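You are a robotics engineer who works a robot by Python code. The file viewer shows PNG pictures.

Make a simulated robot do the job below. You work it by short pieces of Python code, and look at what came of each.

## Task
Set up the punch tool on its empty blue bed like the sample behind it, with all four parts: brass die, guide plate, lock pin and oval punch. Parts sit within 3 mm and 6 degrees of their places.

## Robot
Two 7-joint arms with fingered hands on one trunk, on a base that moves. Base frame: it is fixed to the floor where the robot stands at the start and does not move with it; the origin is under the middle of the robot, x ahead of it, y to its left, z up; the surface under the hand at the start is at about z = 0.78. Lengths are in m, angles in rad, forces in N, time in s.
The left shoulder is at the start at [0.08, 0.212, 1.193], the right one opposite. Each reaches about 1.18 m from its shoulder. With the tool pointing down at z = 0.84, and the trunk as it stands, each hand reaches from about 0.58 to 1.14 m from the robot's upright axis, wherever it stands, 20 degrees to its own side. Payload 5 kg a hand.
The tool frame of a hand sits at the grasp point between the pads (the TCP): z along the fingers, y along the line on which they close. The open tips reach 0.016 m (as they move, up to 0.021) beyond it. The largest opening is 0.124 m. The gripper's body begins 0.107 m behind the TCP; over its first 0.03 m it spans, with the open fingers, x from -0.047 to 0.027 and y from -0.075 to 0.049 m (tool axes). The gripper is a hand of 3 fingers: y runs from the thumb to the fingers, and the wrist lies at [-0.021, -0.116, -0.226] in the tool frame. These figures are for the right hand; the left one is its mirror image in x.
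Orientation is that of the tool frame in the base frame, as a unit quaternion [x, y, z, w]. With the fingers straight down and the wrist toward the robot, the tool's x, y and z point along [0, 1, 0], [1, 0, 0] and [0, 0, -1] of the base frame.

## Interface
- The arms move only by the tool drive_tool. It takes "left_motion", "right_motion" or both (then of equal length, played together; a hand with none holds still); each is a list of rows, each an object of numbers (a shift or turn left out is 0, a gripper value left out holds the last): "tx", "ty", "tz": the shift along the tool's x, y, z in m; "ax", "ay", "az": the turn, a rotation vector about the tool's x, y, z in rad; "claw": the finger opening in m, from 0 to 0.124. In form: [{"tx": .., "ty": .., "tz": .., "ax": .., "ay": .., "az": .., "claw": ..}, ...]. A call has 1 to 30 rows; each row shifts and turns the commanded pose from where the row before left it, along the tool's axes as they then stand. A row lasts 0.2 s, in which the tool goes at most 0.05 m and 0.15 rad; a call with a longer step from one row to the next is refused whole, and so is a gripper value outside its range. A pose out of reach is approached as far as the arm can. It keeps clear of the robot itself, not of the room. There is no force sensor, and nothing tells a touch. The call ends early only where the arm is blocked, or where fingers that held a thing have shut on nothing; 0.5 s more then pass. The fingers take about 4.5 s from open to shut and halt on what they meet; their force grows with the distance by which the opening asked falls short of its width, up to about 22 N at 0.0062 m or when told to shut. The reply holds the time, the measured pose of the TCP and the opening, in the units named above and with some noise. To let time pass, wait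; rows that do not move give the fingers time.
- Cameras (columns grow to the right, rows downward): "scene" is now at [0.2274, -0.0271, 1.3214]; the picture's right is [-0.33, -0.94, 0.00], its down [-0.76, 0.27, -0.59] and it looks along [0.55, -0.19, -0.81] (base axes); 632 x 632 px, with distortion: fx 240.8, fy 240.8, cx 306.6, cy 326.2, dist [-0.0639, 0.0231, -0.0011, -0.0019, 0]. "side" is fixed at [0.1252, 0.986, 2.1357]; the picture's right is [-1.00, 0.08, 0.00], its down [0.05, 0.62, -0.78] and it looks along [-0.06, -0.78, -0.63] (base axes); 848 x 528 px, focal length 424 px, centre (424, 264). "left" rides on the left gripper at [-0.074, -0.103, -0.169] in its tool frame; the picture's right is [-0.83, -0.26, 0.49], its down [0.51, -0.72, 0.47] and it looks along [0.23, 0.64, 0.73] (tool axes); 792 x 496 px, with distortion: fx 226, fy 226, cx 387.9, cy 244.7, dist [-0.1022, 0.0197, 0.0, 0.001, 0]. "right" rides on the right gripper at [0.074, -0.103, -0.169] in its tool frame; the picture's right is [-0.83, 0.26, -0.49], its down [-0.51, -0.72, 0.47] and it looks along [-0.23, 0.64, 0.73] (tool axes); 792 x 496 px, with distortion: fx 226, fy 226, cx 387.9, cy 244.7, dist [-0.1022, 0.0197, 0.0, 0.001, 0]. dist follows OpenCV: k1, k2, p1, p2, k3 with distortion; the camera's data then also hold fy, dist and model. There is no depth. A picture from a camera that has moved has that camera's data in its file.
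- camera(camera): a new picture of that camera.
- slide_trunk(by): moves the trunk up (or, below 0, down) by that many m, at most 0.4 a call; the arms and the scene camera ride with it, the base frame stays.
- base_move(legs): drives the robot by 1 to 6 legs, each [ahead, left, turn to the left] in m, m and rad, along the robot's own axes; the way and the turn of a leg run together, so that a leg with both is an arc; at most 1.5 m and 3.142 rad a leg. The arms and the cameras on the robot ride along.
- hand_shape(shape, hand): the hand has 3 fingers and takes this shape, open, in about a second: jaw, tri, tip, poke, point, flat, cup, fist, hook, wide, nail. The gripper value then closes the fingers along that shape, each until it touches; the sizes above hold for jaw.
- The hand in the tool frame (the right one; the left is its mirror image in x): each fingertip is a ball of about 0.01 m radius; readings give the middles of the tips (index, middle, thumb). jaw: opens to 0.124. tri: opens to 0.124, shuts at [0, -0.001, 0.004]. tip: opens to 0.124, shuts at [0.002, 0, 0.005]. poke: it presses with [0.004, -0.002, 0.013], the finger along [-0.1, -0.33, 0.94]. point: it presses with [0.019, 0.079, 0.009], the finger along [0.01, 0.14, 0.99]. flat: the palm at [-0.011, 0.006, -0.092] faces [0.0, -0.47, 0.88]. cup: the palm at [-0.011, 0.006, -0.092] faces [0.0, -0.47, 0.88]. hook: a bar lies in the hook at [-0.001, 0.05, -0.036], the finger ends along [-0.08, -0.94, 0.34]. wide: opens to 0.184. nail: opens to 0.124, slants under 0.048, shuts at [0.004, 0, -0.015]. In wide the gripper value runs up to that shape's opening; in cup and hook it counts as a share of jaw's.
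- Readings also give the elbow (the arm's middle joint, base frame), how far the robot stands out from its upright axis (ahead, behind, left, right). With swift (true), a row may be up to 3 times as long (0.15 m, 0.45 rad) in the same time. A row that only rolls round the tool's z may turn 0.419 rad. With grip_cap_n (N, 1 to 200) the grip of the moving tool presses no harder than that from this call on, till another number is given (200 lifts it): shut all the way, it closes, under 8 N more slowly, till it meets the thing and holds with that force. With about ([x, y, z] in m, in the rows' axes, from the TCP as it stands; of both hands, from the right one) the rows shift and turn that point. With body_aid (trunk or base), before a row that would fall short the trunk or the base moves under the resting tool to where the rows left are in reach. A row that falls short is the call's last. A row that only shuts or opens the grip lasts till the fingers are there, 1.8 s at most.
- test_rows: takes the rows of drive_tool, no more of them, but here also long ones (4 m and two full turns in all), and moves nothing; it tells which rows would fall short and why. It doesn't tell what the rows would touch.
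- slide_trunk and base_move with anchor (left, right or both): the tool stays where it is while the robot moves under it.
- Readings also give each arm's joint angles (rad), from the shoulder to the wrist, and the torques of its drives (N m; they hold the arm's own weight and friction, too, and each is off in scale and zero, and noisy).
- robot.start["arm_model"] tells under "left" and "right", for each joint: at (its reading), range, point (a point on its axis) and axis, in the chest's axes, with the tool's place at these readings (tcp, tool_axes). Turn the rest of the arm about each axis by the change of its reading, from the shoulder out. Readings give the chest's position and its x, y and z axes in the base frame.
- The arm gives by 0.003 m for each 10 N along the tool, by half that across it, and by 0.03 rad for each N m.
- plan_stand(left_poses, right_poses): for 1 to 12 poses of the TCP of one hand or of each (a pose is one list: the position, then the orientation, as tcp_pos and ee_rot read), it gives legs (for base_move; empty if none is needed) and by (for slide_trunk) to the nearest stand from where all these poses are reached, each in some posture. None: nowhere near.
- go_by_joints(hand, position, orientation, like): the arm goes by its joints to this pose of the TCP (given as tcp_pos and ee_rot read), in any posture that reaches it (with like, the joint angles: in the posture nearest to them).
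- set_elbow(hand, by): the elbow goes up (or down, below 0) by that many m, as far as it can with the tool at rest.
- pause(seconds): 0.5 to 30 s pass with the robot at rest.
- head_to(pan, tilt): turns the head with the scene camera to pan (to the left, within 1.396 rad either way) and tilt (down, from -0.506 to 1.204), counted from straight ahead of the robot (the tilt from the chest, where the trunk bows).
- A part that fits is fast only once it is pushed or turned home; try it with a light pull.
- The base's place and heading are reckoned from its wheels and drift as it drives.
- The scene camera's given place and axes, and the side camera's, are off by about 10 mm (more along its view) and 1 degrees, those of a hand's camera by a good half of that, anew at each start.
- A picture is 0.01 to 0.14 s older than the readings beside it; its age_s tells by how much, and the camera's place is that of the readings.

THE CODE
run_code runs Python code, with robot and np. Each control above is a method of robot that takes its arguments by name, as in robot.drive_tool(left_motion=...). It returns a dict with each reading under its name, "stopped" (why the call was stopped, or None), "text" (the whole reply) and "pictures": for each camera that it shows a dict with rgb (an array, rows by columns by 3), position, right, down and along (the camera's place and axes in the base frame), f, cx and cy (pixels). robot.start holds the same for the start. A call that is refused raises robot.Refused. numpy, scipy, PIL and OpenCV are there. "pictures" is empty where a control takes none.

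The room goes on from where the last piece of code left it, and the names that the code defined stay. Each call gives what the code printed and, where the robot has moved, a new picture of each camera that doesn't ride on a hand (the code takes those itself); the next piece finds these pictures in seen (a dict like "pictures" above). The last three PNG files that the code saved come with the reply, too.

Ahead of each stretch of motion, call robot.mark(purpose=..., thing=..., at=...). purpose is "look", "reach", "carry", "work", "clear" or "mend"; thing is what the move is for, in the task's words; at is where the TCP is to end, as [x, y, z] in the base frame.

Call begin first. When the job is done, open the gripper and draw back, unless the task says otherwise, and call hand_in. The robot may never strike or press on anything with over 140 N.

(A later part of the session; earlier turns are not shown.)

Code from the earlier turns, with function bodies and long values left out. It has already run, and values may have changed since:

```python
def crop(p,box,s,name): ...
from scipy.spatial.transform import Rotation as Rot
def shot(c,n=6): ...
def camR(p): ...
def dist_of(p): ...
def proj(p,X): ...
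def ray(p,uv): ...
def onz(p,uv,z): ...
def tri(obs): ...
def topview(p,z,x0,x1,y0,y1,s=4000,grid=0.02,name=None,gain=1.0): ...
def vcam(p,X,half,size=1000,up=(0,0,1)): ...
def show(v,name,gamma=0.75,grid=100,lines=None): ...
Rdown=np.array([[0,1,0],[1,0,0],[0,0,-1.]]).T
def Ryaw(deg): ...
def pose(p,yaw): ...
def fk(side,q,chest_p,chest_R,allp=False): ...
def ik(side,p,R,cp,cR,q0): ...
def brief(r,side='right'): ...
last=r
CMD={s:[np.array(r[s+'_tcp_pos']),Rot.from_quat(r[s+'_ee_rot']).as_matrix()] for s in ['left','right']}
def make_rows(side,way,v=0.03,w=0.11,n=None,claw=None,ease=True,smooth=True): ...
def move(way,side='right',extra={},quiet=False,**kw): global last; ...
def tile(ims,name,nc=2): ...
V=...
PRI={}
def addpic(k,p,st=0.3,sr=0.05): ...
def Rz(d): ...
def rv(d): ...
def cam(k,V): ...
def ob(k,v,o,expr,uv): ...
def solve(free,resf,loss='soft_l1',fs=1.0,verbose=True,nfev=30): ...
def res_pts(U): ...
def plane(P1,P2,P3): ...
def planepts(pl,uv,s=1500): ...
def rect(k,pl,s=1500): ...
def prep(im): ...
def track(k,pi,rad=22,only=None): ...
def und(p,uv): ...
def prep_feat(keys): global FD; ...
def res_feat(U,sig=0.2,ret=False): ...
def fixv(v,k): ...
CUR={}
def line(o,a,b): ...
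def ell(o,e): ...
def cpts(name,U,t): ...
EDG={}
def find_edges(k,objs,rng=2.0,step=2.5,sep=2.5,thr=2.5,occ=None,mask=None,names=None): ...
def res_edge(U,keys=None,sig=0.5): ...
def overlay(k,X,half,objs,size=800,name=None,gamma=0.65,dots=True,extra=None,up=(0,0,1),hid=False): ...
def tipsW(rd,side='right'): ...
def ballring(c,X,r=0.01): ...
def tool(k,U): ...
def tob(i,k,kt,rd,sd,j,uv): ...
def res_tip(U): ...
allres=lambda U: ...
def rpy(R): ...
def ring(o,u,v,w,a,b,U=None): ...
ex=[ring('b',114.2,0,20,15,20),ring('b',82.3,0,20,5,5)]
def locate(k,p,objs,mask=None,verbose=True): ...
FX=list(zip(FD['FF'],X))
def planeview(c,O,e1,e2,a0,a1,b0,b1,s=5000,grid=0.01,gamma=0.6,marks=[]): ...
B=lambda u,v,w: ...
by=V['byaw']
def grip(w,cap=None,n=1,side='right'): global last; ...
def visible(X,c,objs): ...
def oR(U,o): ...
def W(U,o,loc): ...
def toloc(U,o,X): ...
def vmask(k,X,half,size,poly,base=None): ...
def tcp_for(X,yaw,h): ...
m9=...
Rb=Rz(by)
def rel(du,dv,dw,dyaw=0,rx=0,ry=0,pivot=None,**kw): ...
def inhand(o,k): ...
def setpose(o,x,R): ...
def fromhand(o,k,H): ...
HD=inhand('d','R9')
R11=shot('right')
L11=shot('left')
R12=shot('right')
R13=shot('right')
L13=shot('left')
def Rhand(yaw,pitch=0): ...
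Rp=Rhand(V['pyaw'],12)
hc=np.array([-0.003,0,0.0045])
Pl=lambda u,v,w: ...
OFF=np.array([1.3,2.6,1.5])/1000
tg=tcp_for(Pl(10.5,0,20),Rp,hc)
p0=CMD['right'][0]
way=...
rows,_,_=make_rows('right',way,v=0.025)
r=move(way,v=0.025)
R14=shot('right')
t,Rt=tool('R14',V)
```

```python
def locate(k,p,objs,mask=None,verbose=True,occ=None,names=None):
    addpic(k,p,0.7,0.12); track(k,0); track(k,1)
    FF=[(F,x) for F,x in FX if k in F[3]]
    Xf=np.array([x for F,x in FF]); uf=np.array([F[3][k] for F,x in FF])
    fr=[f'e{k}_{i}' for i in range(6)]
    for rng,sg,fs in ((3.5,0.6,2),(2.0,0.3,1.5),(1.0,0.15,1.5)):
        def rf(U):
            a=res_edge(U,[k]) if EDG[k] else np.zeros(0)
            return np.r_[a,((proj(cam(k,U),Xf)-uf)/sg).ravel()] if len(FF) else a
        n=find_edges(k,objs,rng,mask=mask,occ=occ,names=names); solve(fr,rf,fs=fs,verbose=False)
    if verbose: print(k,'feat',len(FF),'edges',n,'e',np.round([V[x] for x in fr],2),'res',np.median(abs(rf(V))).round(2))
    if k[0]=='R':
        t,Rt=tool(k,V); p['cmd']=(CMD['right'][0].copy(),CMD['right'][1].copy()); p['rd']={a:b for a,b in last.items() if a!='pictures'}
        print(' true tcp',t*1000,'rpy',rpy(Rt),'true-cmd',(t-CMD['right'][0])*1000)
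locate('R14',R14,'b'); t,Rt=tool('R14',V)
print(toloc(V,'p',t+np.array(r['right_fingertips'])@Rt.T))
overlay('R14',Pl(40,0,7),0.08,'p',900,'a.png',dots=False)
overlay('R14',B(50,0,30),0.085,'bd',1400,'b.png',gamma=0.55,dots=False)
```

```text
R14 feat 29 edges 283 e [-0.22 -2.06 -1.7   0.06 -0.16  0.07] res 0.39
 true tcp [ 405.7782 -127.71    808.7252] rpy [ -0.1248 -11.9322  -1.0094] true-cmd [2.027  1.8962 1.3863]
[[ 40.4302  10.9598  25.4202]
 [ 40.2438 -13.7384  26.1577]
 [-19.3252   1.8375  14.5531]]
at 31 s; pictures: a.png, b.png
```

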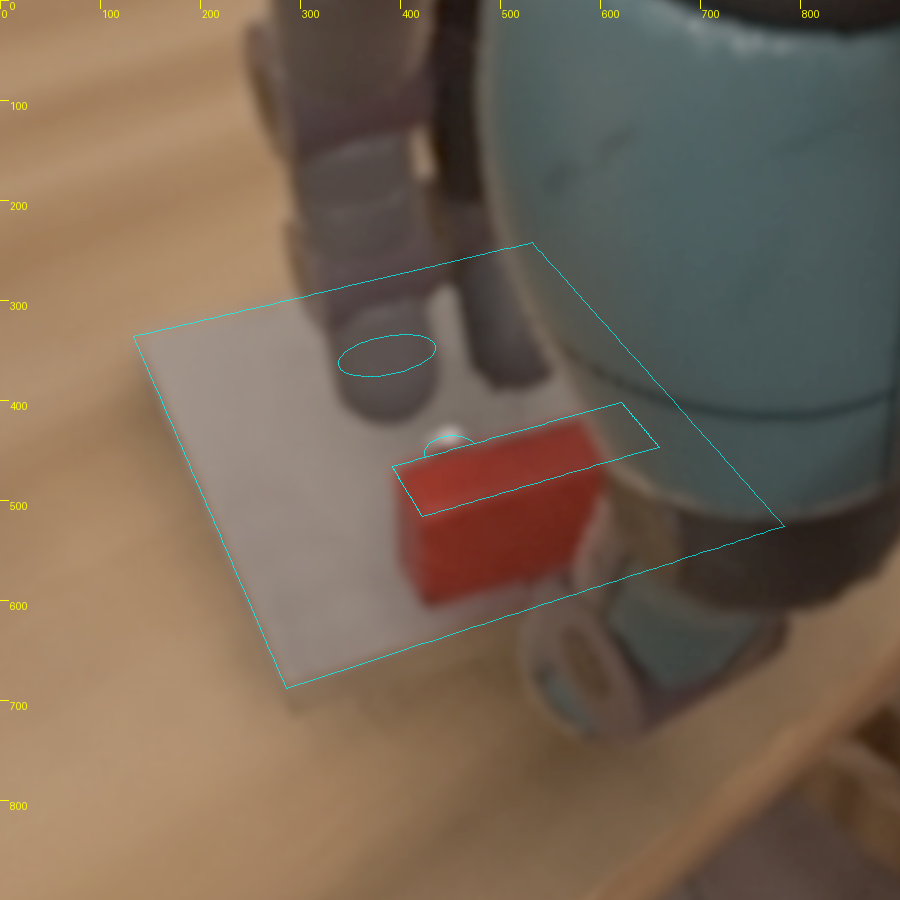

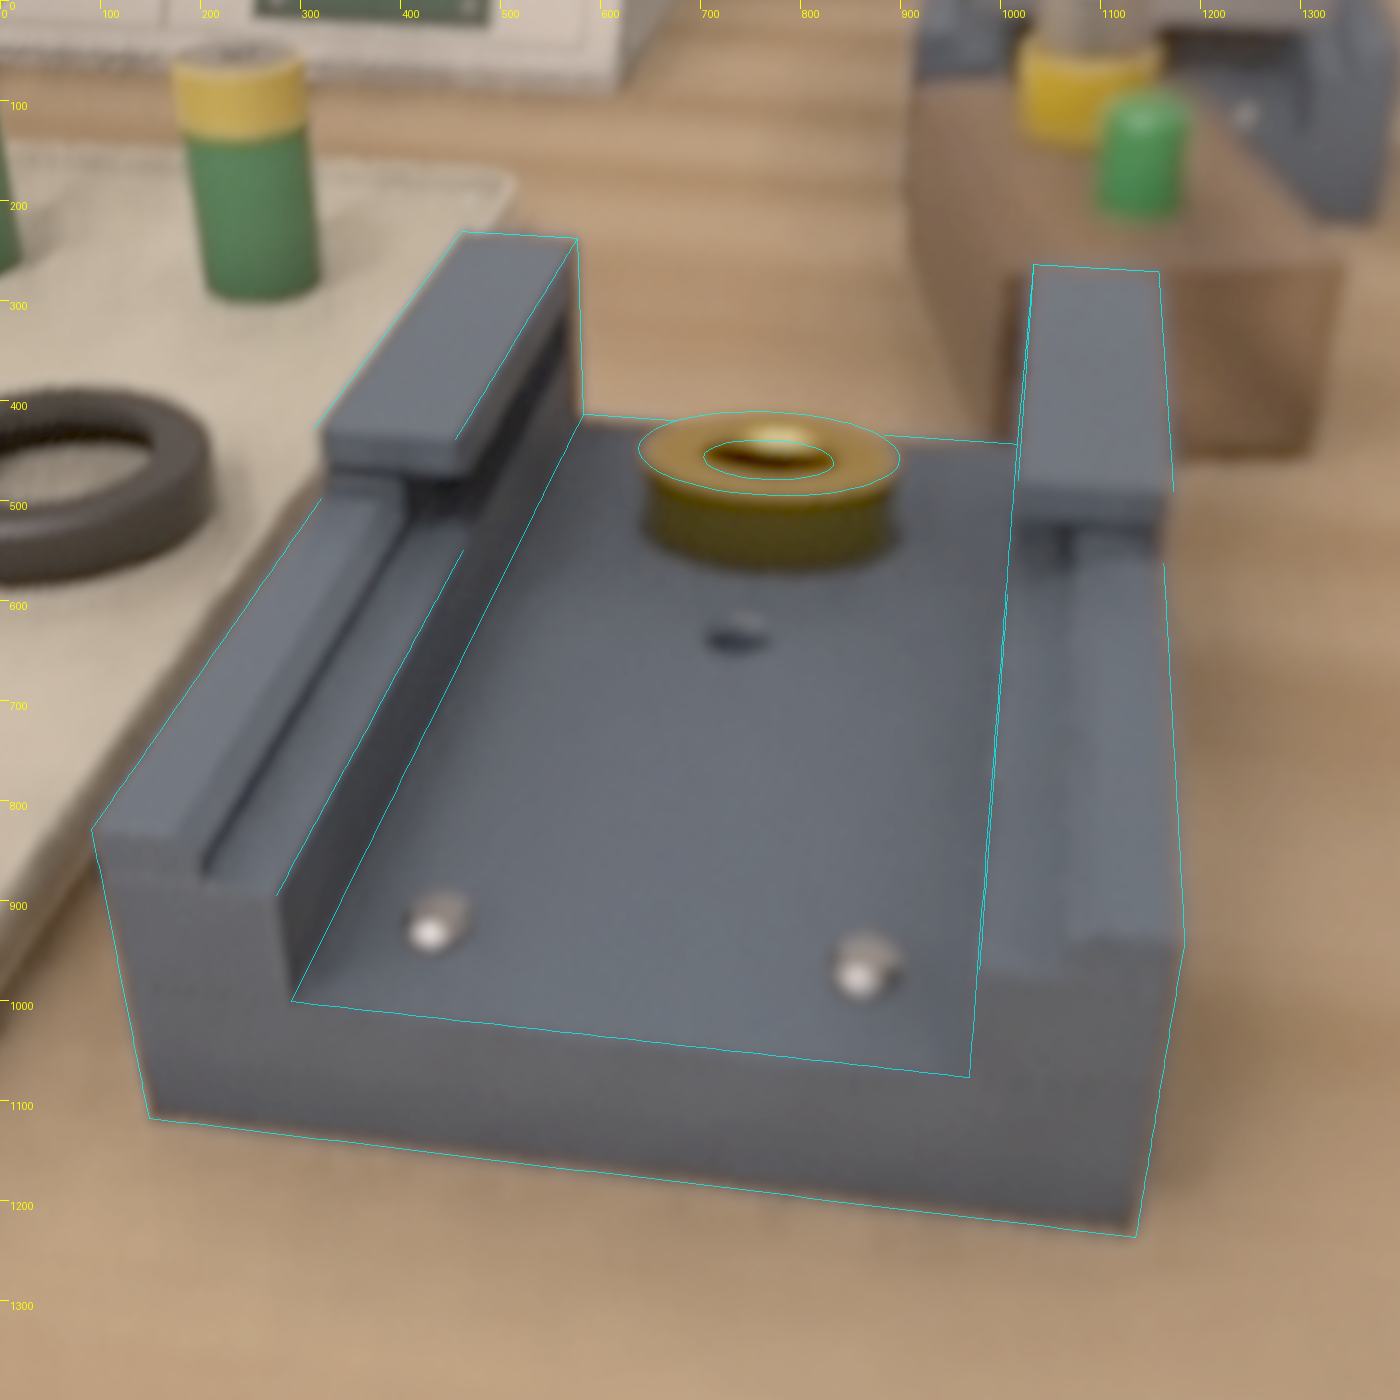

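```python
r=grip(0.0,22,2)
R15=shot('right'); locate('R15',R15,'b'); t,Rt=tool('R15',V)
print(toloc(V,'p',t+np.array(r['right_fingertips'])@Rt.T))
i1=overlay('R15',Pl(40,0,7),0.08,'p',900,dots=False)
HP=inhand('p','R15'); PLATE0={k:V[k] for k in ['px','py','pyaw','pZ','pRx','pRy']}
assert 0.006<r['right_gripper_width']<0.016
def hand_for(x,R,H):
    Rt=R@H[1].T; return x-Rt@H[0],Rt
robot.mark(purpose='carry',thing='guide plate',at=list(map(float,hand_for(B(-28,0,34.2),Rb,HP)[0])))
p0,R0c=CMD['right']
r=move([(p0+[0,0,0.012],R0c),(p0+[-0.008,0.008,0.048],Rz(2)@R0c)],v=0.015)
R16=shot('right'); locate('R16',R16,'b'); t,Rt=tool('R16',V); fromhand('p','R16',HP)
tile([i1,overlay('R16',Pl(40,0,7),0.08,'p',900,dots=False)],'a.png')
```

```text
stopped None t 33.1
right pos [0.4027, -0.1295, 0.8062] rpy [ -0.05 -11.85  -1.05] w 0.005
 tips [[0.0075, 0.0108, 0.0057], [-0.0148, 0.0132, 0.0046], [0.0005, -0.0166, 0.0043]]
 q [0.822, 0.813, -0.604, 2.342, 0.197, -1.424, 0.935]
 tau [21.92, 18.15, 13.02, 9.46, -0.91, 0.86, 0.18]
 elbow [-0.0123, -0.4845, 0.8718] chest [-0.1551, 0.0589, 1.2043] base [-0.2161, 0.0596, 0.003]
R15 feat 30 edges 284 e [-0.3  -2.02 -1.7   0.06 -0.16  0.07] res 0.39
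 true tcp [ 405.4642 -127.4635  808.8269] rpy [ -0.002  -11.8562  -1.0364] true-cmd [1.7131 2.1427 1.4879]
[[ 21.7385  10.0293  21.0299]
 [ 23.823  -12.2743  22.6003]
 [ -5.3766   3.0756  16.7707]]
Traceback (most recent call last):
  File "code38", line 7, in <module>
    assert 0.006<r['right_gripper_width']<0.016
           ^^^^^^^^^^^^^^^^^^^^^^^^^^^^^^^^^^^^
AssertionError
at 33 s; pictures: scene, side
```

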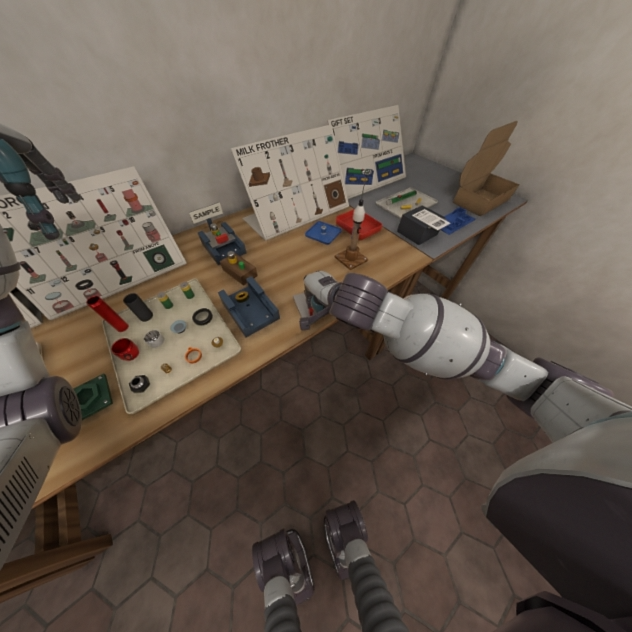

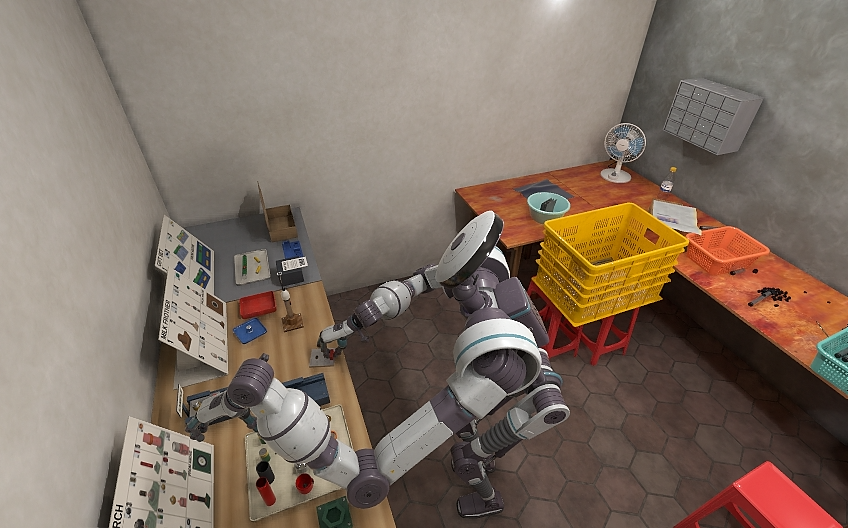

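```python
i1.save('a.png')
```

```text
at 33 s; pictures: a.png
```

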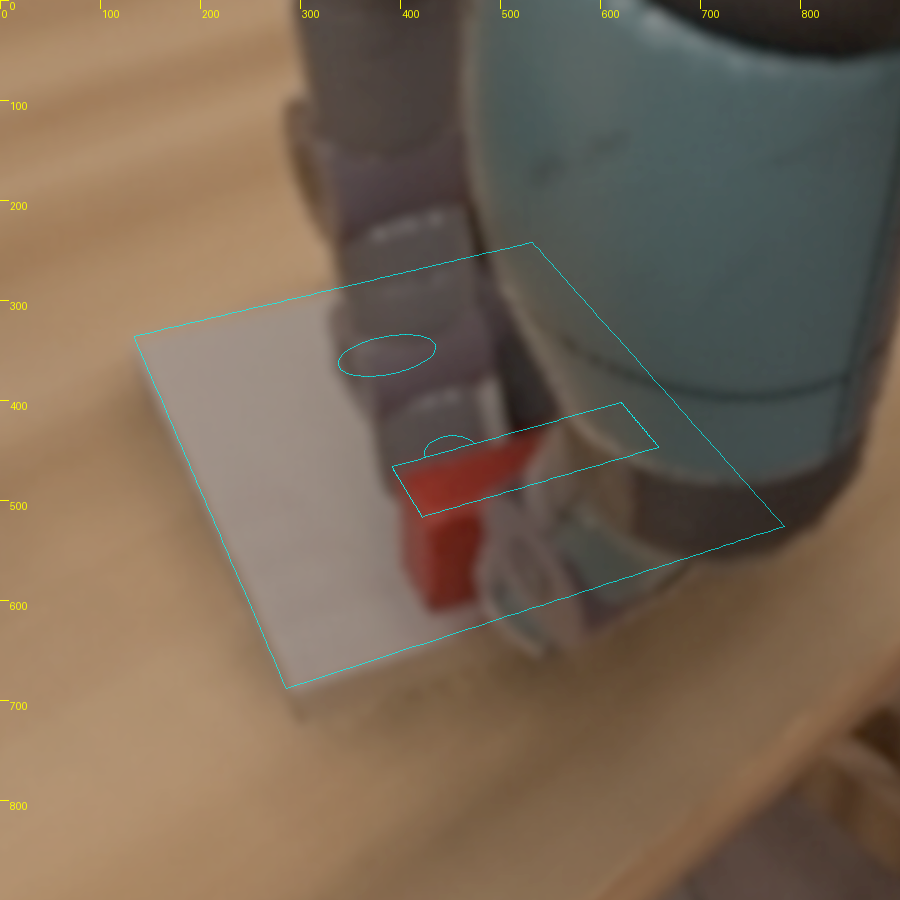

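```python
def hand_for(x,R,H):
    Rt=R@H[1].T; return x-Rt@H[0],Rt
robot.mark(purpose='carry',thing='guide plate',at=list(map(float,hand_for(B(-28,0,34.2),Rb,HP)[0])))
p0,R0c=CMD['right']
r=move([(p0+[0,0,0.012],R0c),(p0+[-0.008,0.008,0.048],Rz(2)@R0c)],v=0.015)
R16=shot('right'); locate('R16',R16,'b'); t,Rt=tool('R16',V); fromhand('p','R16',HP)
S16=shot('scene',10); locate('S16',S16,'bsk')
tile([overlay('R16',Pl(40,0,7),0.08,'p',900,dots=False),overlay('S16',Pl(40,0,7),0.08,'p',900,dots=False)],'a.png')
```

```text
stopped None t 34.6
right pos [0.3952, -0.1222, 0.8536] rpy [ -0.25 -12.02   0.84] w 0.005
 tips [[0.0075, 0.0108, 0.0057], [-0.0148, 0.0132, 0.0046], [0.0005, -0.0166, 0.0043]]
 q [0.89, 0.819, -0.585, 2.405, 0.279, -1.504, 0.909]
 tau [24.7, 16.34, 12.72, 8.45, -1.18, 1.09, 0.19]
 elbow [0.0135, -0.4866, 0.8857] chest [-0.1549, 0.0589, 1.2042] base [-0.2161, 0.0596, 0.003]
 rows 5 meas-cmd mm [-0.6 -0.6 -1.7] deg [-0.25 -0.02 -0.27]
R16 feat 49 edges 236 e [-0.52 -1.39  0.42  0.09 -0.12  0.07] res 0.39
 true tcp [ 397.302  -120.2879  855.5193] rpy [ -0.1537 -11.9562   0.9298] true-cmd [1.5508 1.3183 0.1804]
S16 feat 121 edges 115 e [ 0.01 -0.13  0.09 -0.01  0.   -0.  ] res 0.2
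at 35 s; pictures: scene, side, a.png
```

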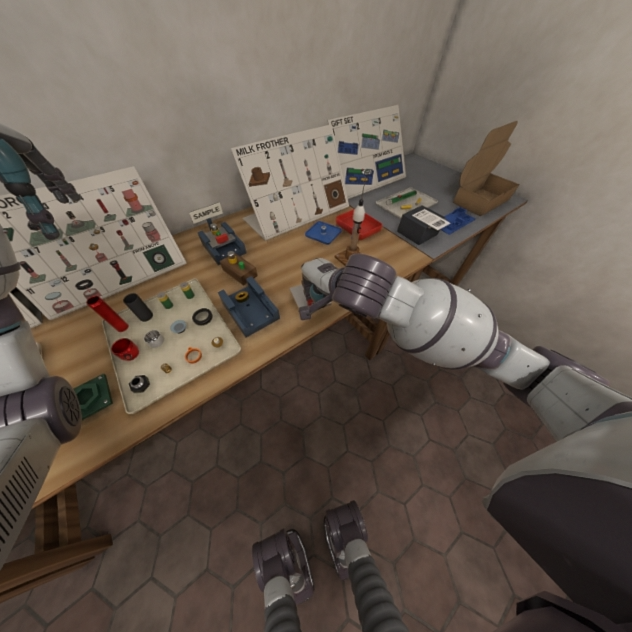

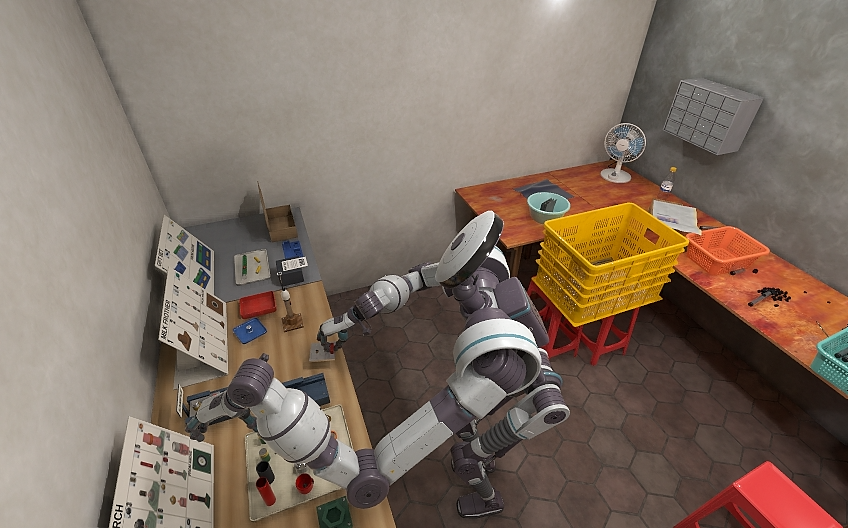

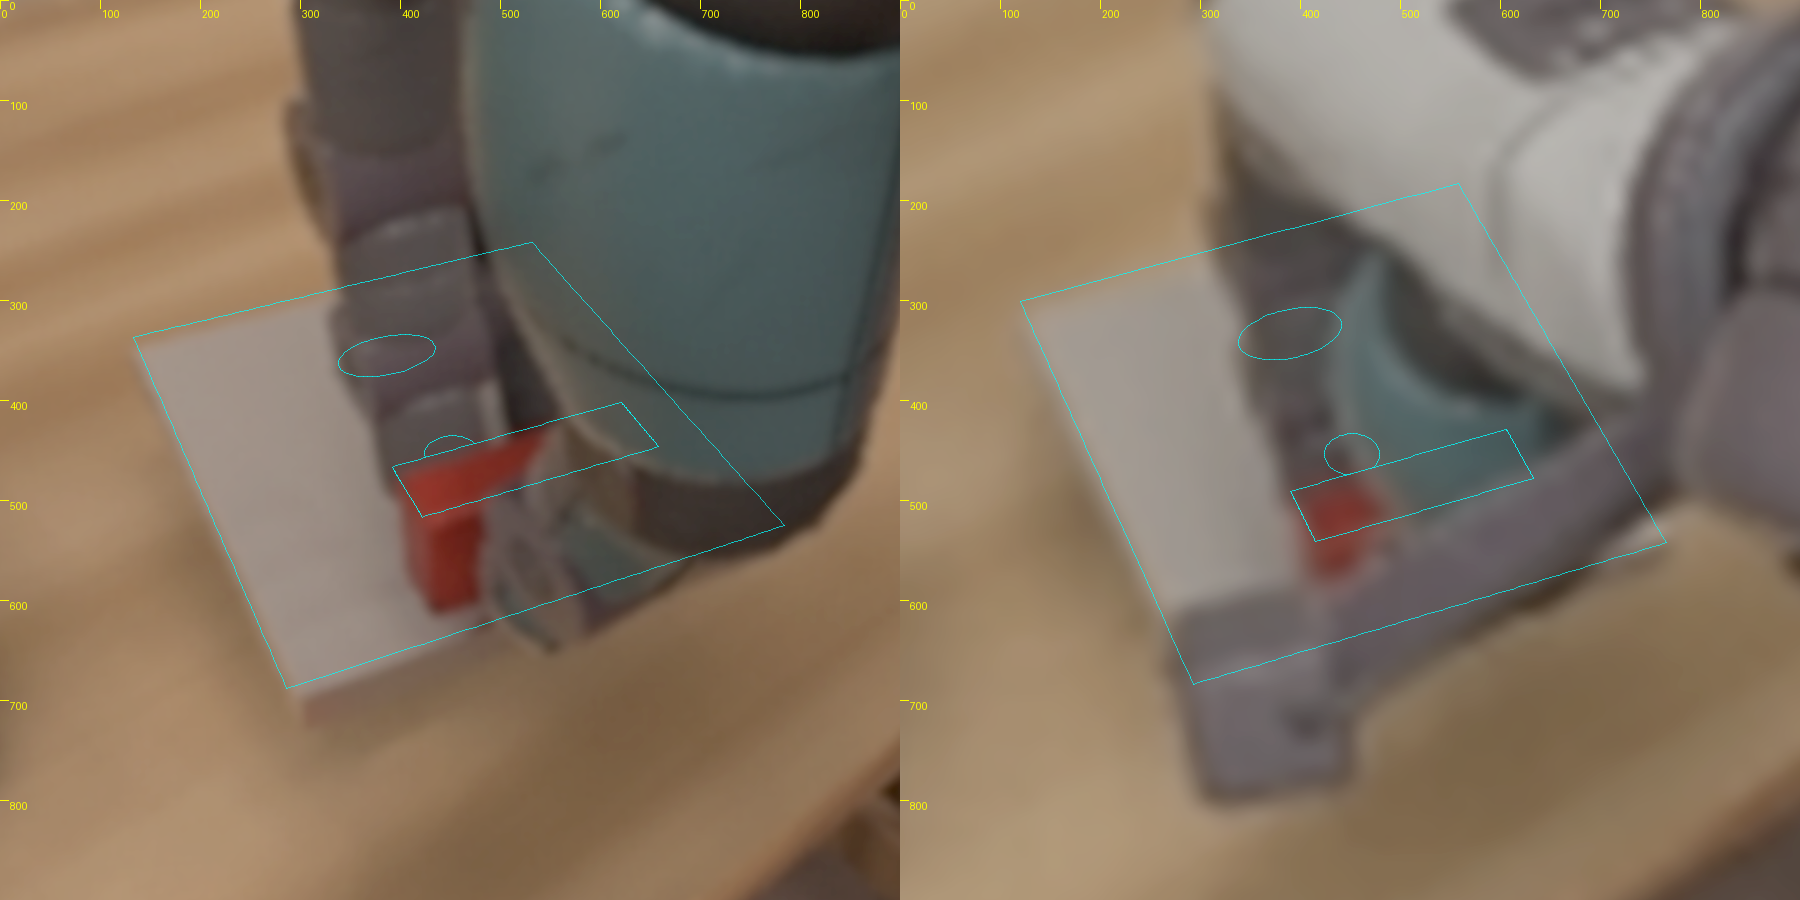

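```python
OFF=np.array([1.0,1.0,1.0])/1000
a=hand_for(B(-42,-70,56),Rz(by-6),HP); b=hand_for(B(-31,-6,55),Rb,HP); c_=hand_for(B(-29,0.5,47),Rb,HP)
r=move([(a[0]-OFF,a[1]),(b[0]-OFF,b[1]),(c_[0]-OFF,c_[1])],v=0.02)
R17=shot('right'); L17=shot('left'); S17=shot('scene',10)
addpic('R17',R17); fromhand('p','R17',HP)
locate('R17',R17,'b',occ='bp'); t,Rt=tool('R17',V); fromhand('p','R17',HP)
locate('L17',L17,'sk'); locate('S17',S17,'sk')
tile([overlay(k,Pl(55,0,7),0.085,'pb',900,dots=False) for k in ['R17','L17','S17']],'a.png')
```

```text
stopped None t 36.9
right pos [0.3904, 0.0199, 0.8531] rpy [ -0.11 -11.96  16.69] w 0.005
 tips [[0.0075, 0.0108, 0.0057], [-0.0148, 0.0132, 0.0046], [0.0005, -0.0166, 0.0043]]
 q [1.021, 0.602, -0.773, 2.356, 0.272, -1.511, 0.757]
 tau [26.85, 9.84, 11.9, 9.1, -0.99, 1.3, 0.27]
 elbow [0.0785, -0.404, 0.8457] chest [-0.1549, 0.059, 1.2043] base [-0.2161, 0.0596, 0.003]
 rows 10 meas-cmd mm [ 2.6  0.3 -1.7] deg [-0.08 -0.13 -0.31]
R17 feat 66 edges 78 e [ 1.71  0.85 -1.39  0.12 -0.05  0.05] res 0.28
 true tcp [390.0795  21.0313 854.109 ] rpy [ -0.0525 -11.926   16.7795] true-cmd [ 2.2659  1.446  -0.7179]
L17 feat 79 edges 216 e [-0.09  0.98  0.26  0.1  -0.02 -0.12] res 0.21
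S17 feat 121 edges 51 e [-0.06 -0.04  0.06 -0.    0.01  0.  ] res 0.21
at 37 s; pictures: scene, side, a.png
```

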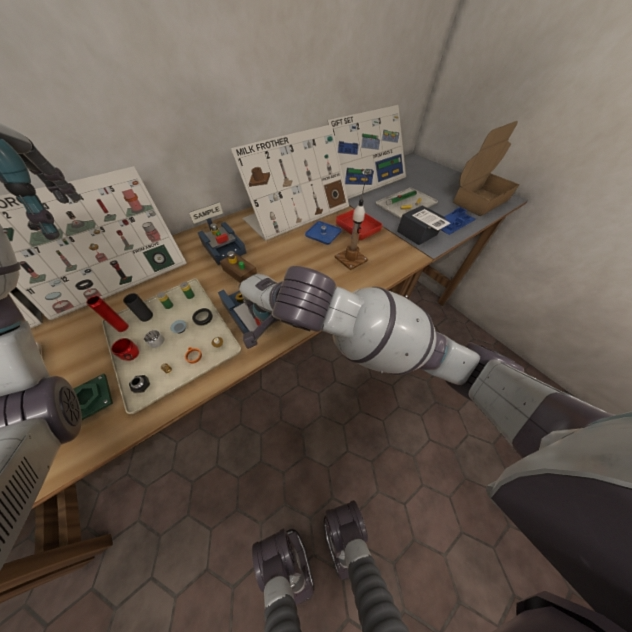

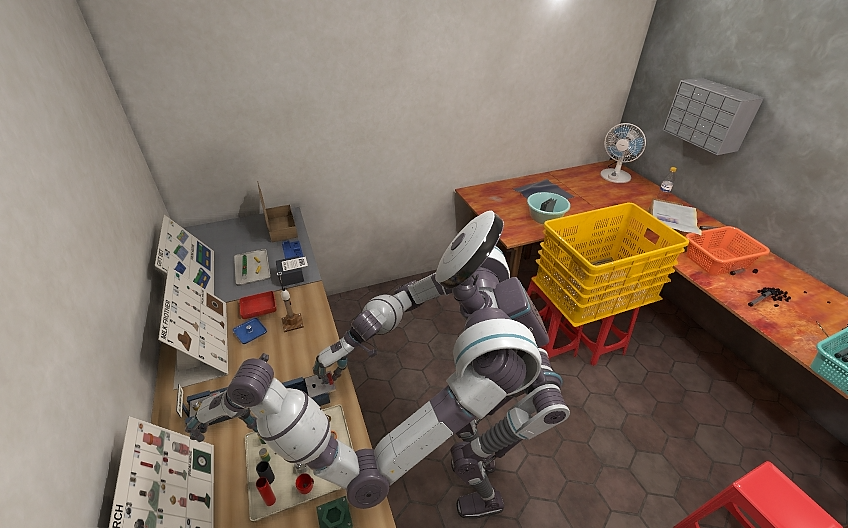

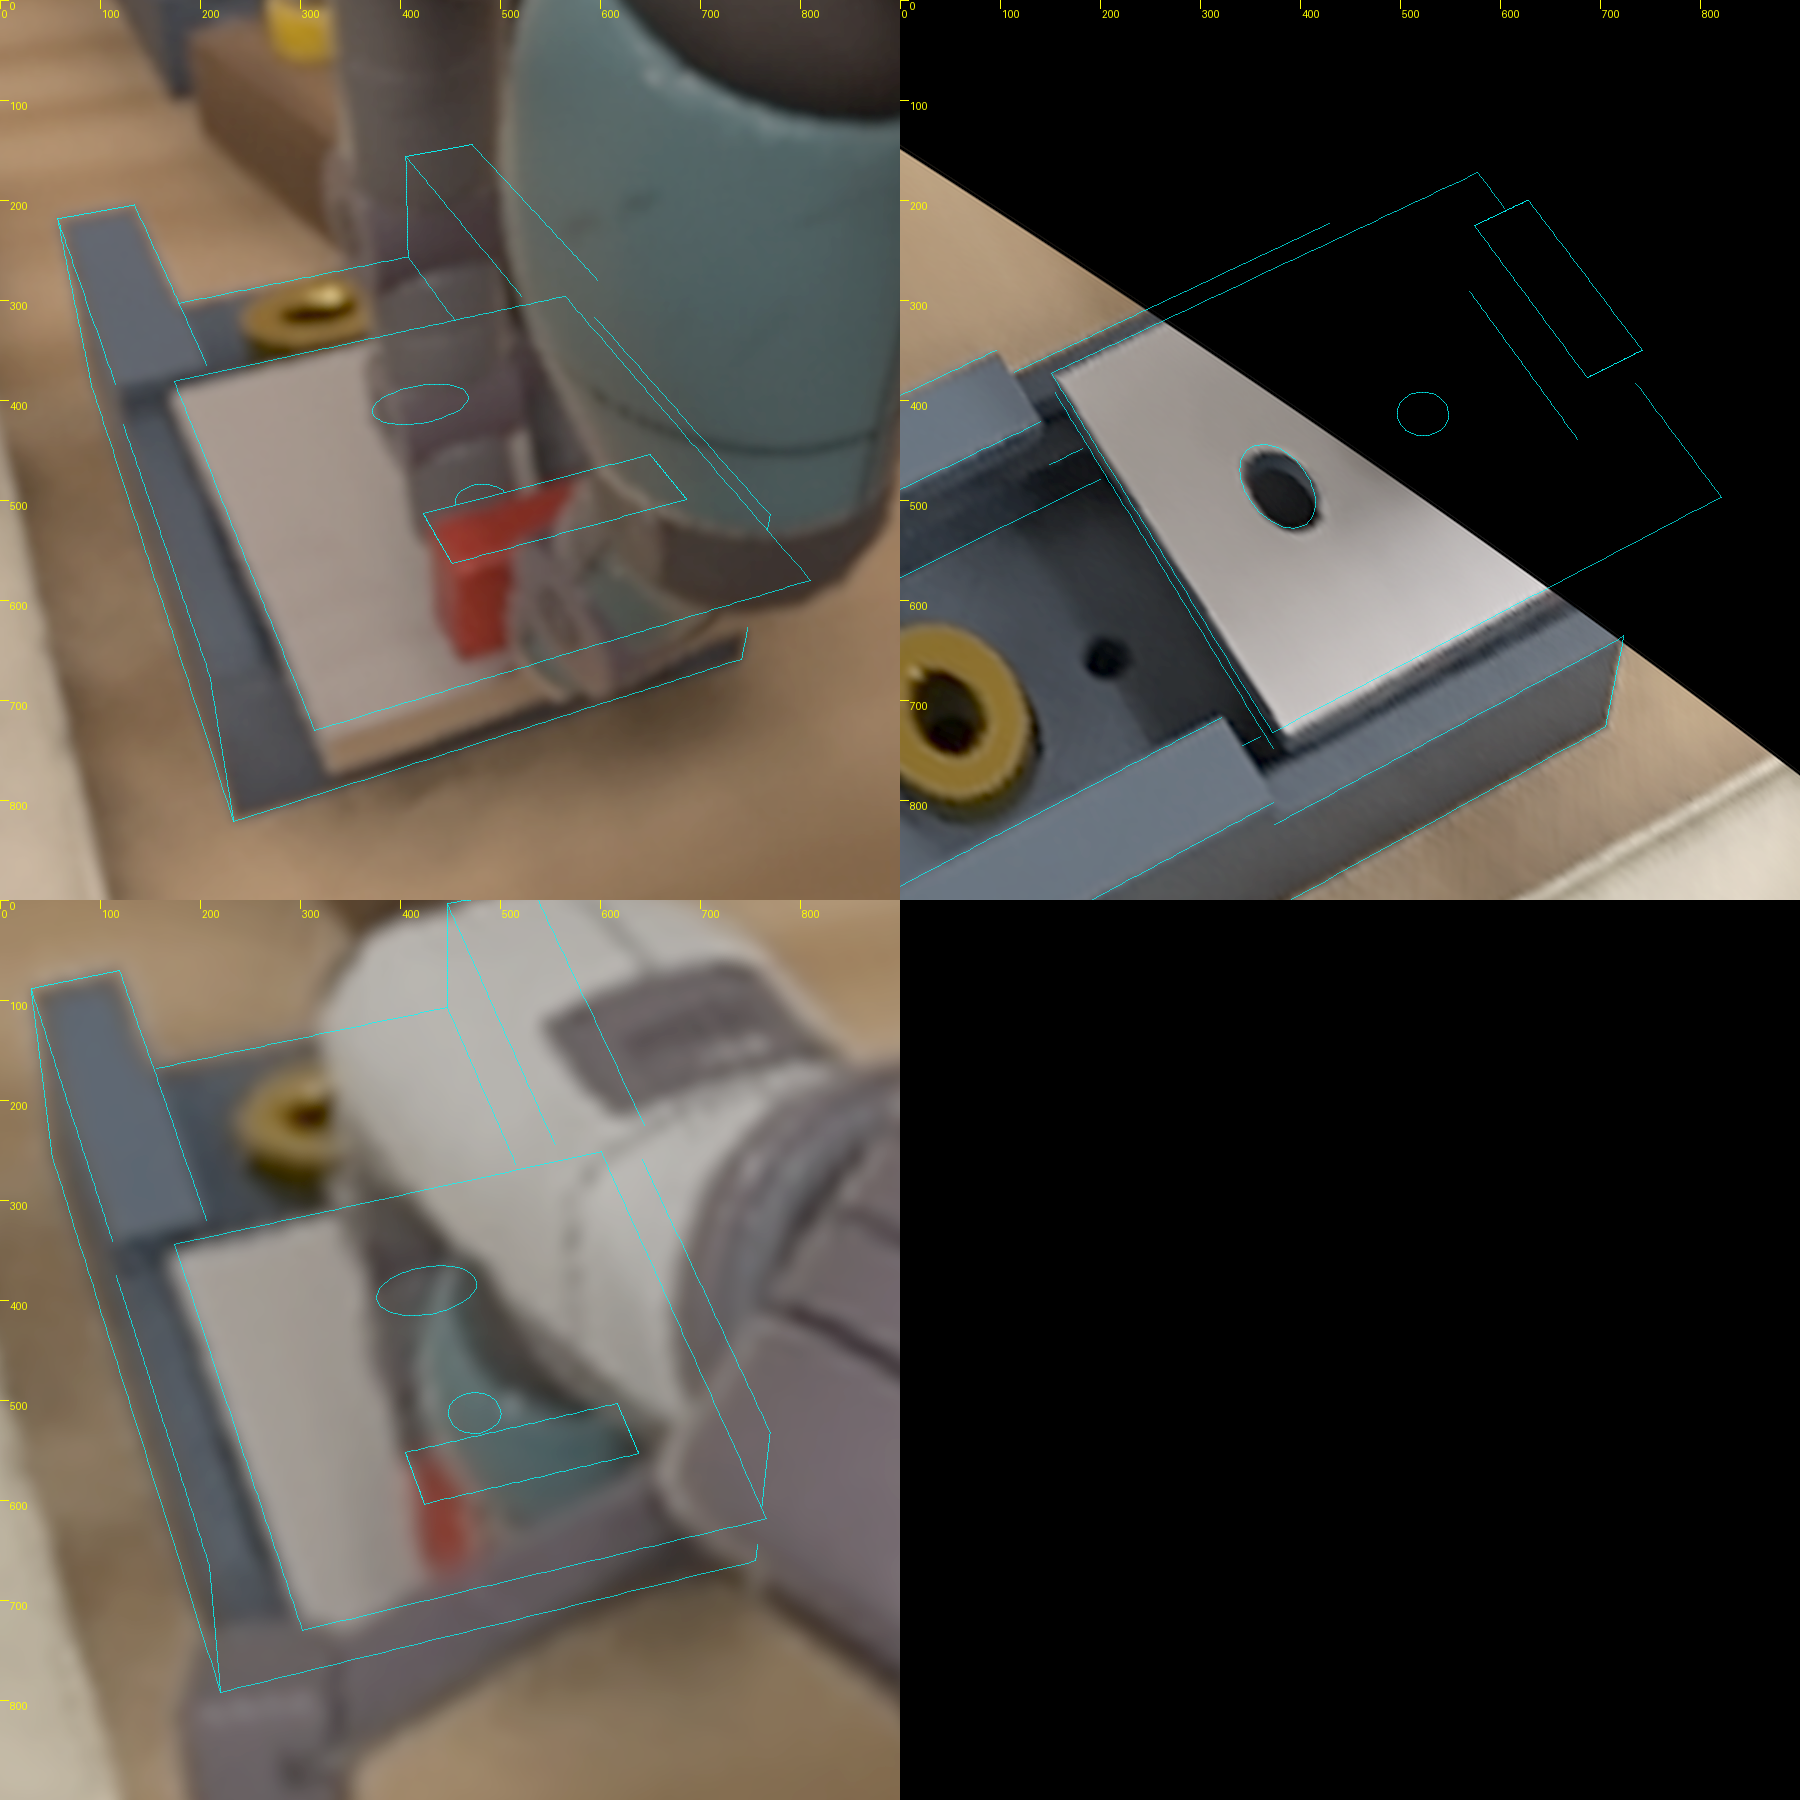

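```python
line('p','0,PW,0','0,-PW,0'); line('p','h0,hW,pt','h0,-hW,pt'); line('p','h0,hW,pt','h1,hW,pt'); line('p','h1,hW,pt','h1,hW,hh')
CUR.pop('p:PL,PW,0|PL,-PW,0',None)
Xc=Pl(55,0,7)
mR=vmask('R17',Xc,0.085,900,[(150,370),(345,325),(365,440),(415,520),(560,480),(560,500),(500,550),(505,660),(540,730),(320,800)])
mS=vmask('S17',Xc,0.085,900,[(140,330),(315,290),(350,420),(390,600),(380,700),(270,710)])
for k in ['pRx','pRy']: PRI[k]=(0,3)
for rng in (3,1.5,1):
    print(find_edges('R17','p',rng,step=2,mask=mR),find_edges('L17','p',rng*2.5,step=6,thr=2,sep=5),find_edges('S17','p',min(rng,1.5),step=1.5,mask=mS))
    solve('px py pZ pyaw pRx pRy'.split(),lambda U:np.r_[res_edge(U,['R17','S17']),res_edge(U,['L17'],1.0)])
def plate_state(): 
    print(toloc(V,'b',W(V,'p',[[0,43.56,0],[0,-43.56,0],[96.1,43.56,0],[96.1,-43.56,0]])),'rot',np.degrees(Rot.from_matrix(Rb.T@oR(V,'p')).as_rotvec()))
plate_state()
tile([overlay(k,Xc,0.085,'pb',900) for k in ['R17','L17']],'a.png')
```

```text
87 72 27
rms 0.5705633892601738 192
px 380.66±0.20; py 14.83±0.17; pZ 44.66±0.29; pyaw 18.22±0.18; pRx -1.07±0.36; pRy -0.57±0.17
100 73 24
rms 0.5206301312300993 203
px 380.68±0.20; py 14.63±0.17; pZ 44.95±0.23; pyaw 18.34±0.18; pRx -1.22±0.34; pRy -0.42±0.15
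96 72 24
rms 0.5057558263759151 198
px 380.64±0.20; py 14.76±0.17; pZ 44.82±0.24; pyaw 18.23±0.18; pRx -1.17±0.35; pRy -0.47±0.15
[[-29.4102  43.4207  43.9265]
 [-27.6694 -43.6637  45.71  ]
 [ 66.6671  45.3574  44.7155]
 [ 68.4079 -41.7269  46.499 ]] rot [-1.1683 -0.4822  1.15  ]
at 37 s; pictures: a.png
```

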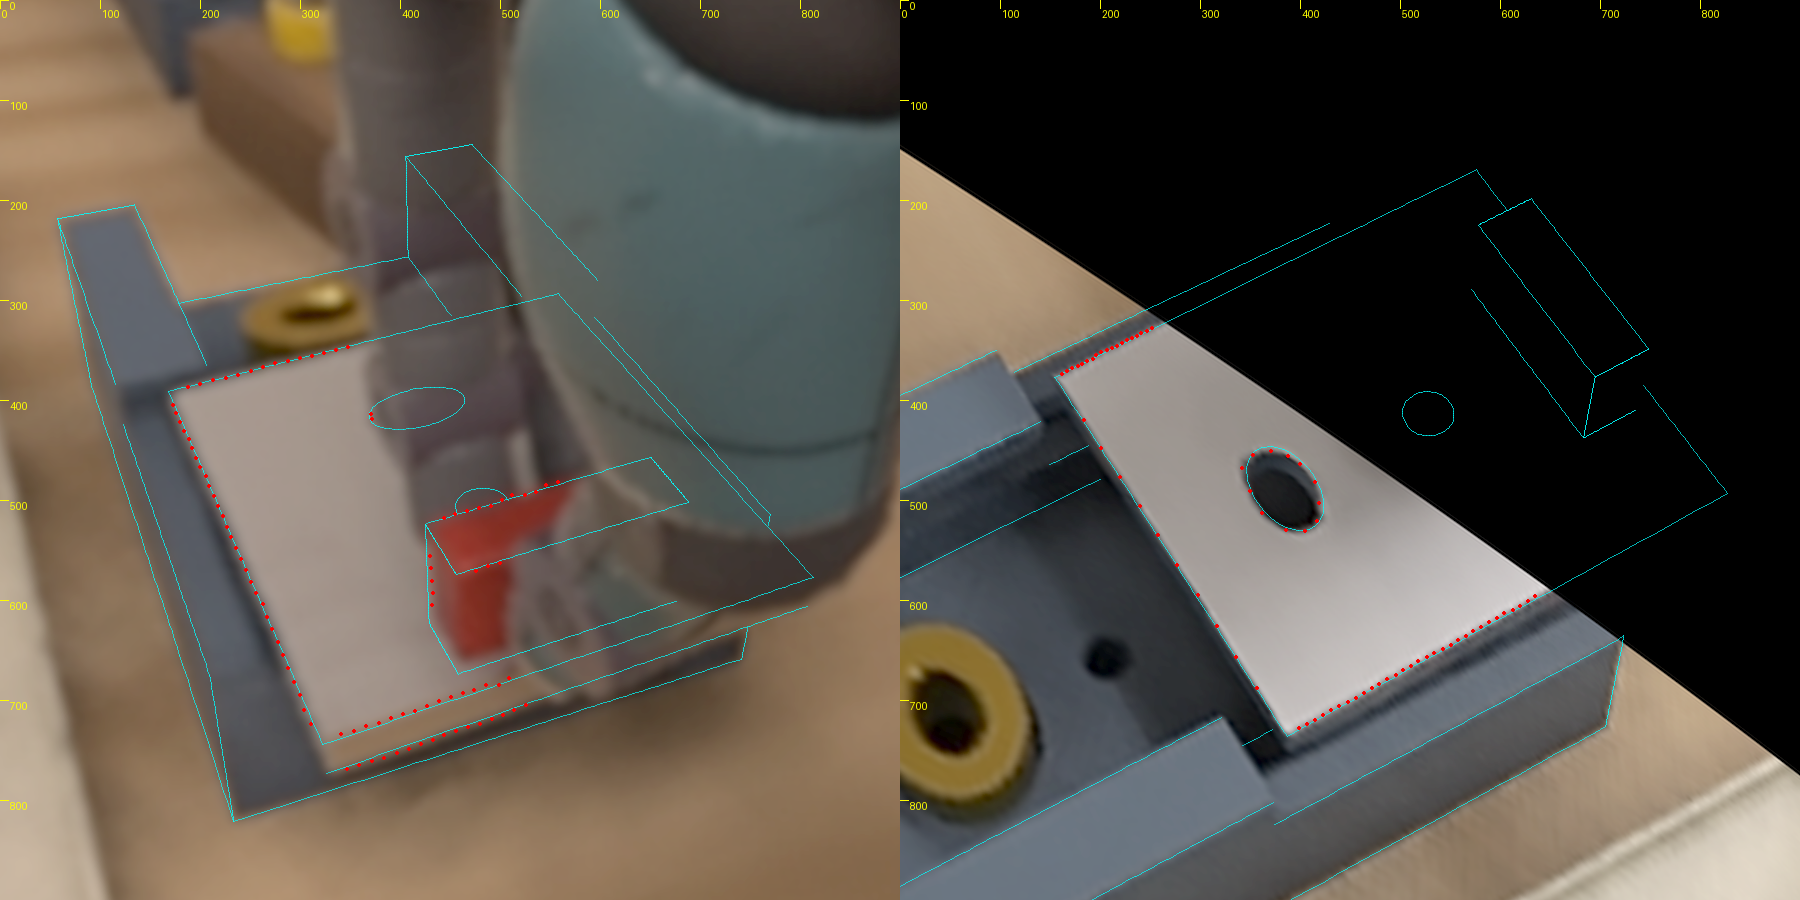

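```python
nh=lambda n:'h0' not in n and 'h1' not in n
for rng in (1.5,1):
    print(find_edges('R17','p',rng,step=2,mask=mR,names=lambda n:nh(n) and 'E' not in n),find_edges('L17','p',rng*2.5,step=6,thr=2,sep=5,names=nh),find_edges('S17','p',min(rng,1.5),step=1.5,mask=mS,names=nh))
    solve('px py pZ pyaw pRx pRy pt'.split(),lambda U:np.r_[res_edge(U,['R17','S17']),res_edge(U,['L17'],1.0)])
plate_state()
tile([overlay(k,Xc,0.085,'pb',900) for k in ['R17','L17']],'a.png')
```

```text
74 73 24
rms 0.3135425220178111 178
px 380.67±0.20; py 14.96±0.17; pZ 43.90±0.35; pyaw 18.07±0.18; pRx -1.30±0.35; pRy -0.06±0.18; pt 8.53±0.26
75 73 24
rms 0.3093635620425604 179
px 380.68±0.21; py 14.92±0.17; pZ 43.96±0.34; pyaw 18.11±0.18; pRx -1.29±0.35; pRy -0.06±0.18; pt 8.48±0.26
[[-29.2382  43.5595  42.9791]
 [-27.6649 -43.5244  44.9331]
 [ 66.8461  45.2977  43.0836]
 [ 68.4193 -41.7862  45.0376]] rot [-1.2846 -0.0739  1.0357]
at 37 s; pictures: a.png
```

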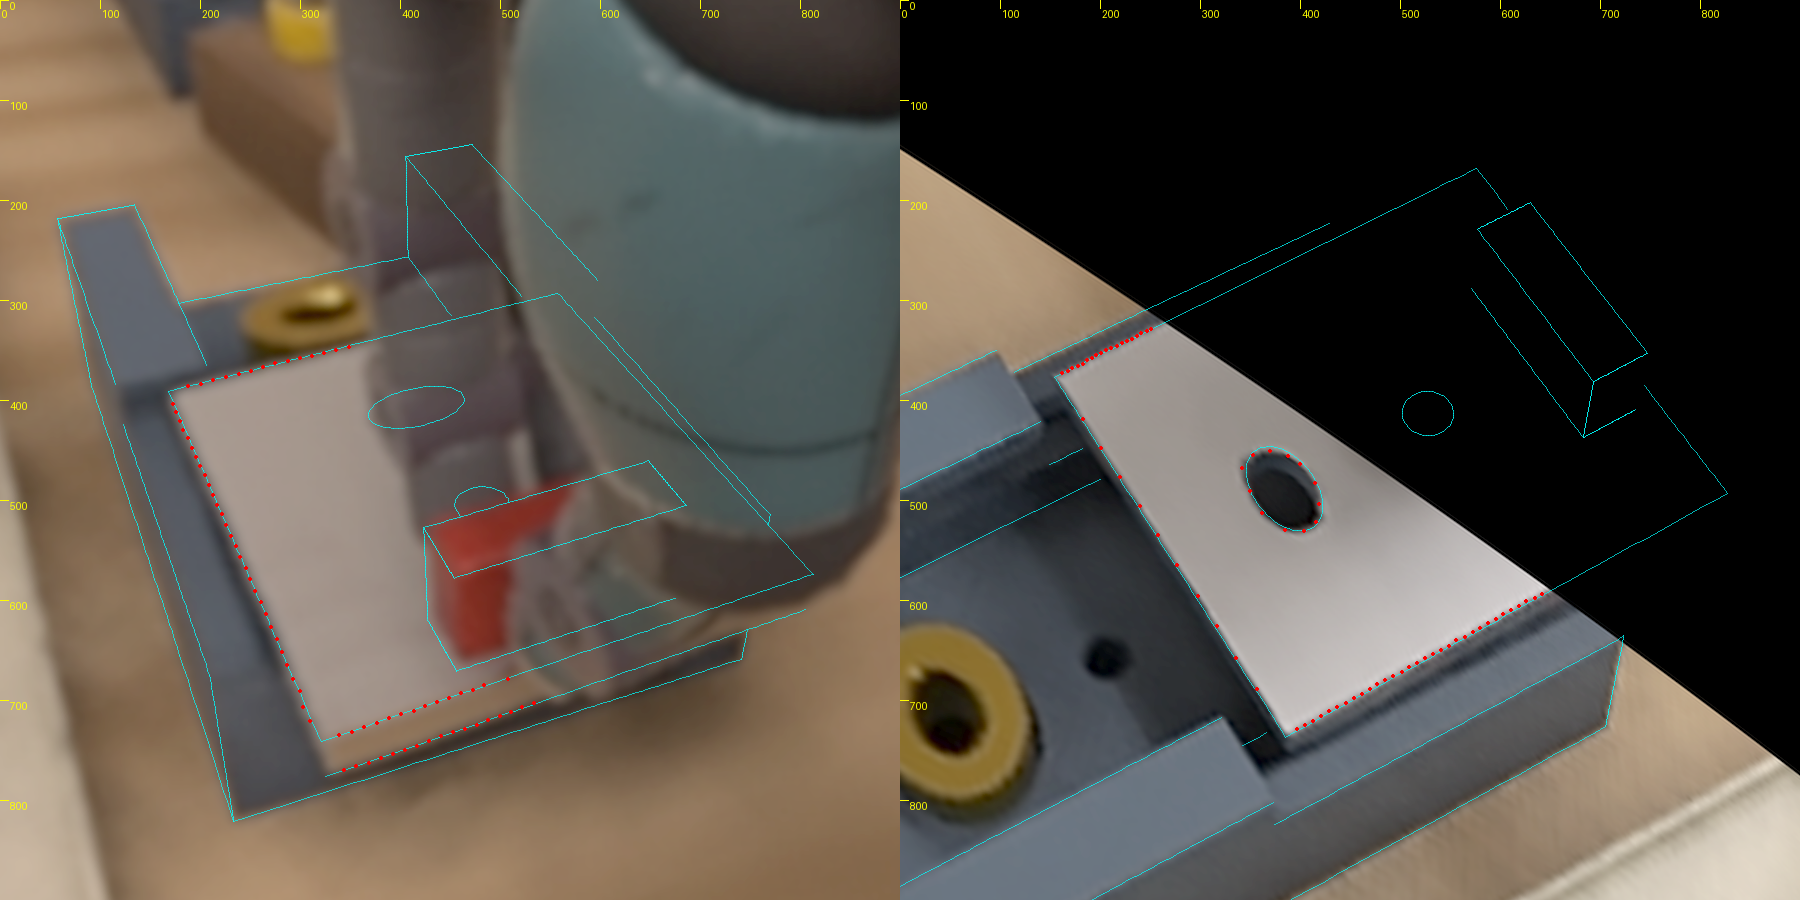

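```python
V['pZ']+=V['pt']-8.1; V['pt']=8.1; V['hh']=30
HP=inhand('p','R17')
r=rel(0,0,-10.0,-1.0,1.1,0.3,pivot=HP[0],v=0.004)
def see_plate(n):
    global t,Rt
    Rn_,Ln_,Sn_=shot('right'),shot('left'),shot('scene',10); kR,kL,kS=f'R{n}',f'L{n}',f'S{n}'
    addpic(kR,Rn_); fromhand('p',kR,HP)
    locate(kR,Rn_,'b',occ='bp'); t,Rt=tool(kR,V); fromhand('p',kR,HP); print('from hand'); plate_state()
    locate(kL,Ln_,'sk'); locate(kS,Sn_,'sk')
    mS=vmask(kS,Pl(55,0,7),0.085,900,[(140,330),(315,290),(350,420),(390,600),(380,700),(270,710)])
    for rng in (2,1):
        nn=(find_edges(kR,'p',rng,step=2,mask=mR,occ='bp',names=lambda n:nh(n) and 'E' not in n),find_edges(kL,'p',rng*2.5,step=4,thr=2,sep=4,occ='bp',names=nh),find_edges(kS,'p',min(rng,1.5),step=1.5,occ='bp',mask=mS,names=nh))
        solve('px py pZ pyaw pRx pRy'.split(),lambda U:np.r_[res_edge(U,[kR,kS]),res_edge(U,[kL],1.0)],verbose=rng==1)
    print(nn); plate_state()
    tile([overlay(k,Pl(55,0,7),0.085,'pb',900) for k in [kR,kL]],'a.png')
see_plate(18)
```

```text
stopped None t 38.2
right pos [0.3877, 0.02, 0.8443] rpy [  1.06 -11.87  15.83] w 0.005
 tips [[0.0075, 0.0108, 0.0057], [-0.0148, 0.0132, 0.0046], [0.0005, -0.0166, 0.0043]]
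 q [0.998, 0.606, -0.764, 2.351, 0.267, -1.489, 0.773]
 tau [27.98, 8.76, 12.32, 8.55, -1.35, 1.14, 0.08]
 elbow [0.068, -0.4062, 0.8386] chest [-0.1551, 0.0588, 1.2043] base [-0.2161, 0.0596, 0.003]
 rows 4 meas-cmd mm [-0.5  1.  -0.5] deg [ 0.03 -0.33  0.06]
R18 feat 66 edges 63 e [ 1.77  0.1  -0.7   0.16 -0.06  0.03] res 0.3
 true tcp [389.8861  19.7622 846.0965] rpy [  1.227  -11.8449  15.7641] true-cmd [1.7011 0.7701 1.2735]
from hand
[[-29.2888  43.117   36.2565]
 [-28.8573 -44.0019  36.3044]
 [ 66.8101  43.5929  36.2787]
 [ 67.2415 -43.526   36.3266]] rot [-0.0315 -0.0133  0.2838]
L18 feat 78 edges 216 e [-0.11  0.93  0.27  0.1  -0.01 -0.12] res 0.21
S18 feat 121 edges 51 e [-0.02  0.01  0.11 -0.    0.    0.01] res 0.2
rms 0.30848712870067624 219
px 380.21±0.17; py 14.28±0.17; pZ 36.11±0.27; pyaw 17.53±0.17; pRx 0.48±0.29; pRy -0.05±0.17
(76, 111, 26)
[[-29.4421  43.104   36.4698]
 [-28.7477 -44.0102  35.7455]
 [ 66.6548  43.8693  36.56  ]
 [ 67.3492 -43.2449  35.8357]] rot [ 0.4766 -0.0519  0.4565]
at 38 s; pictures: scene, side, a.png
```

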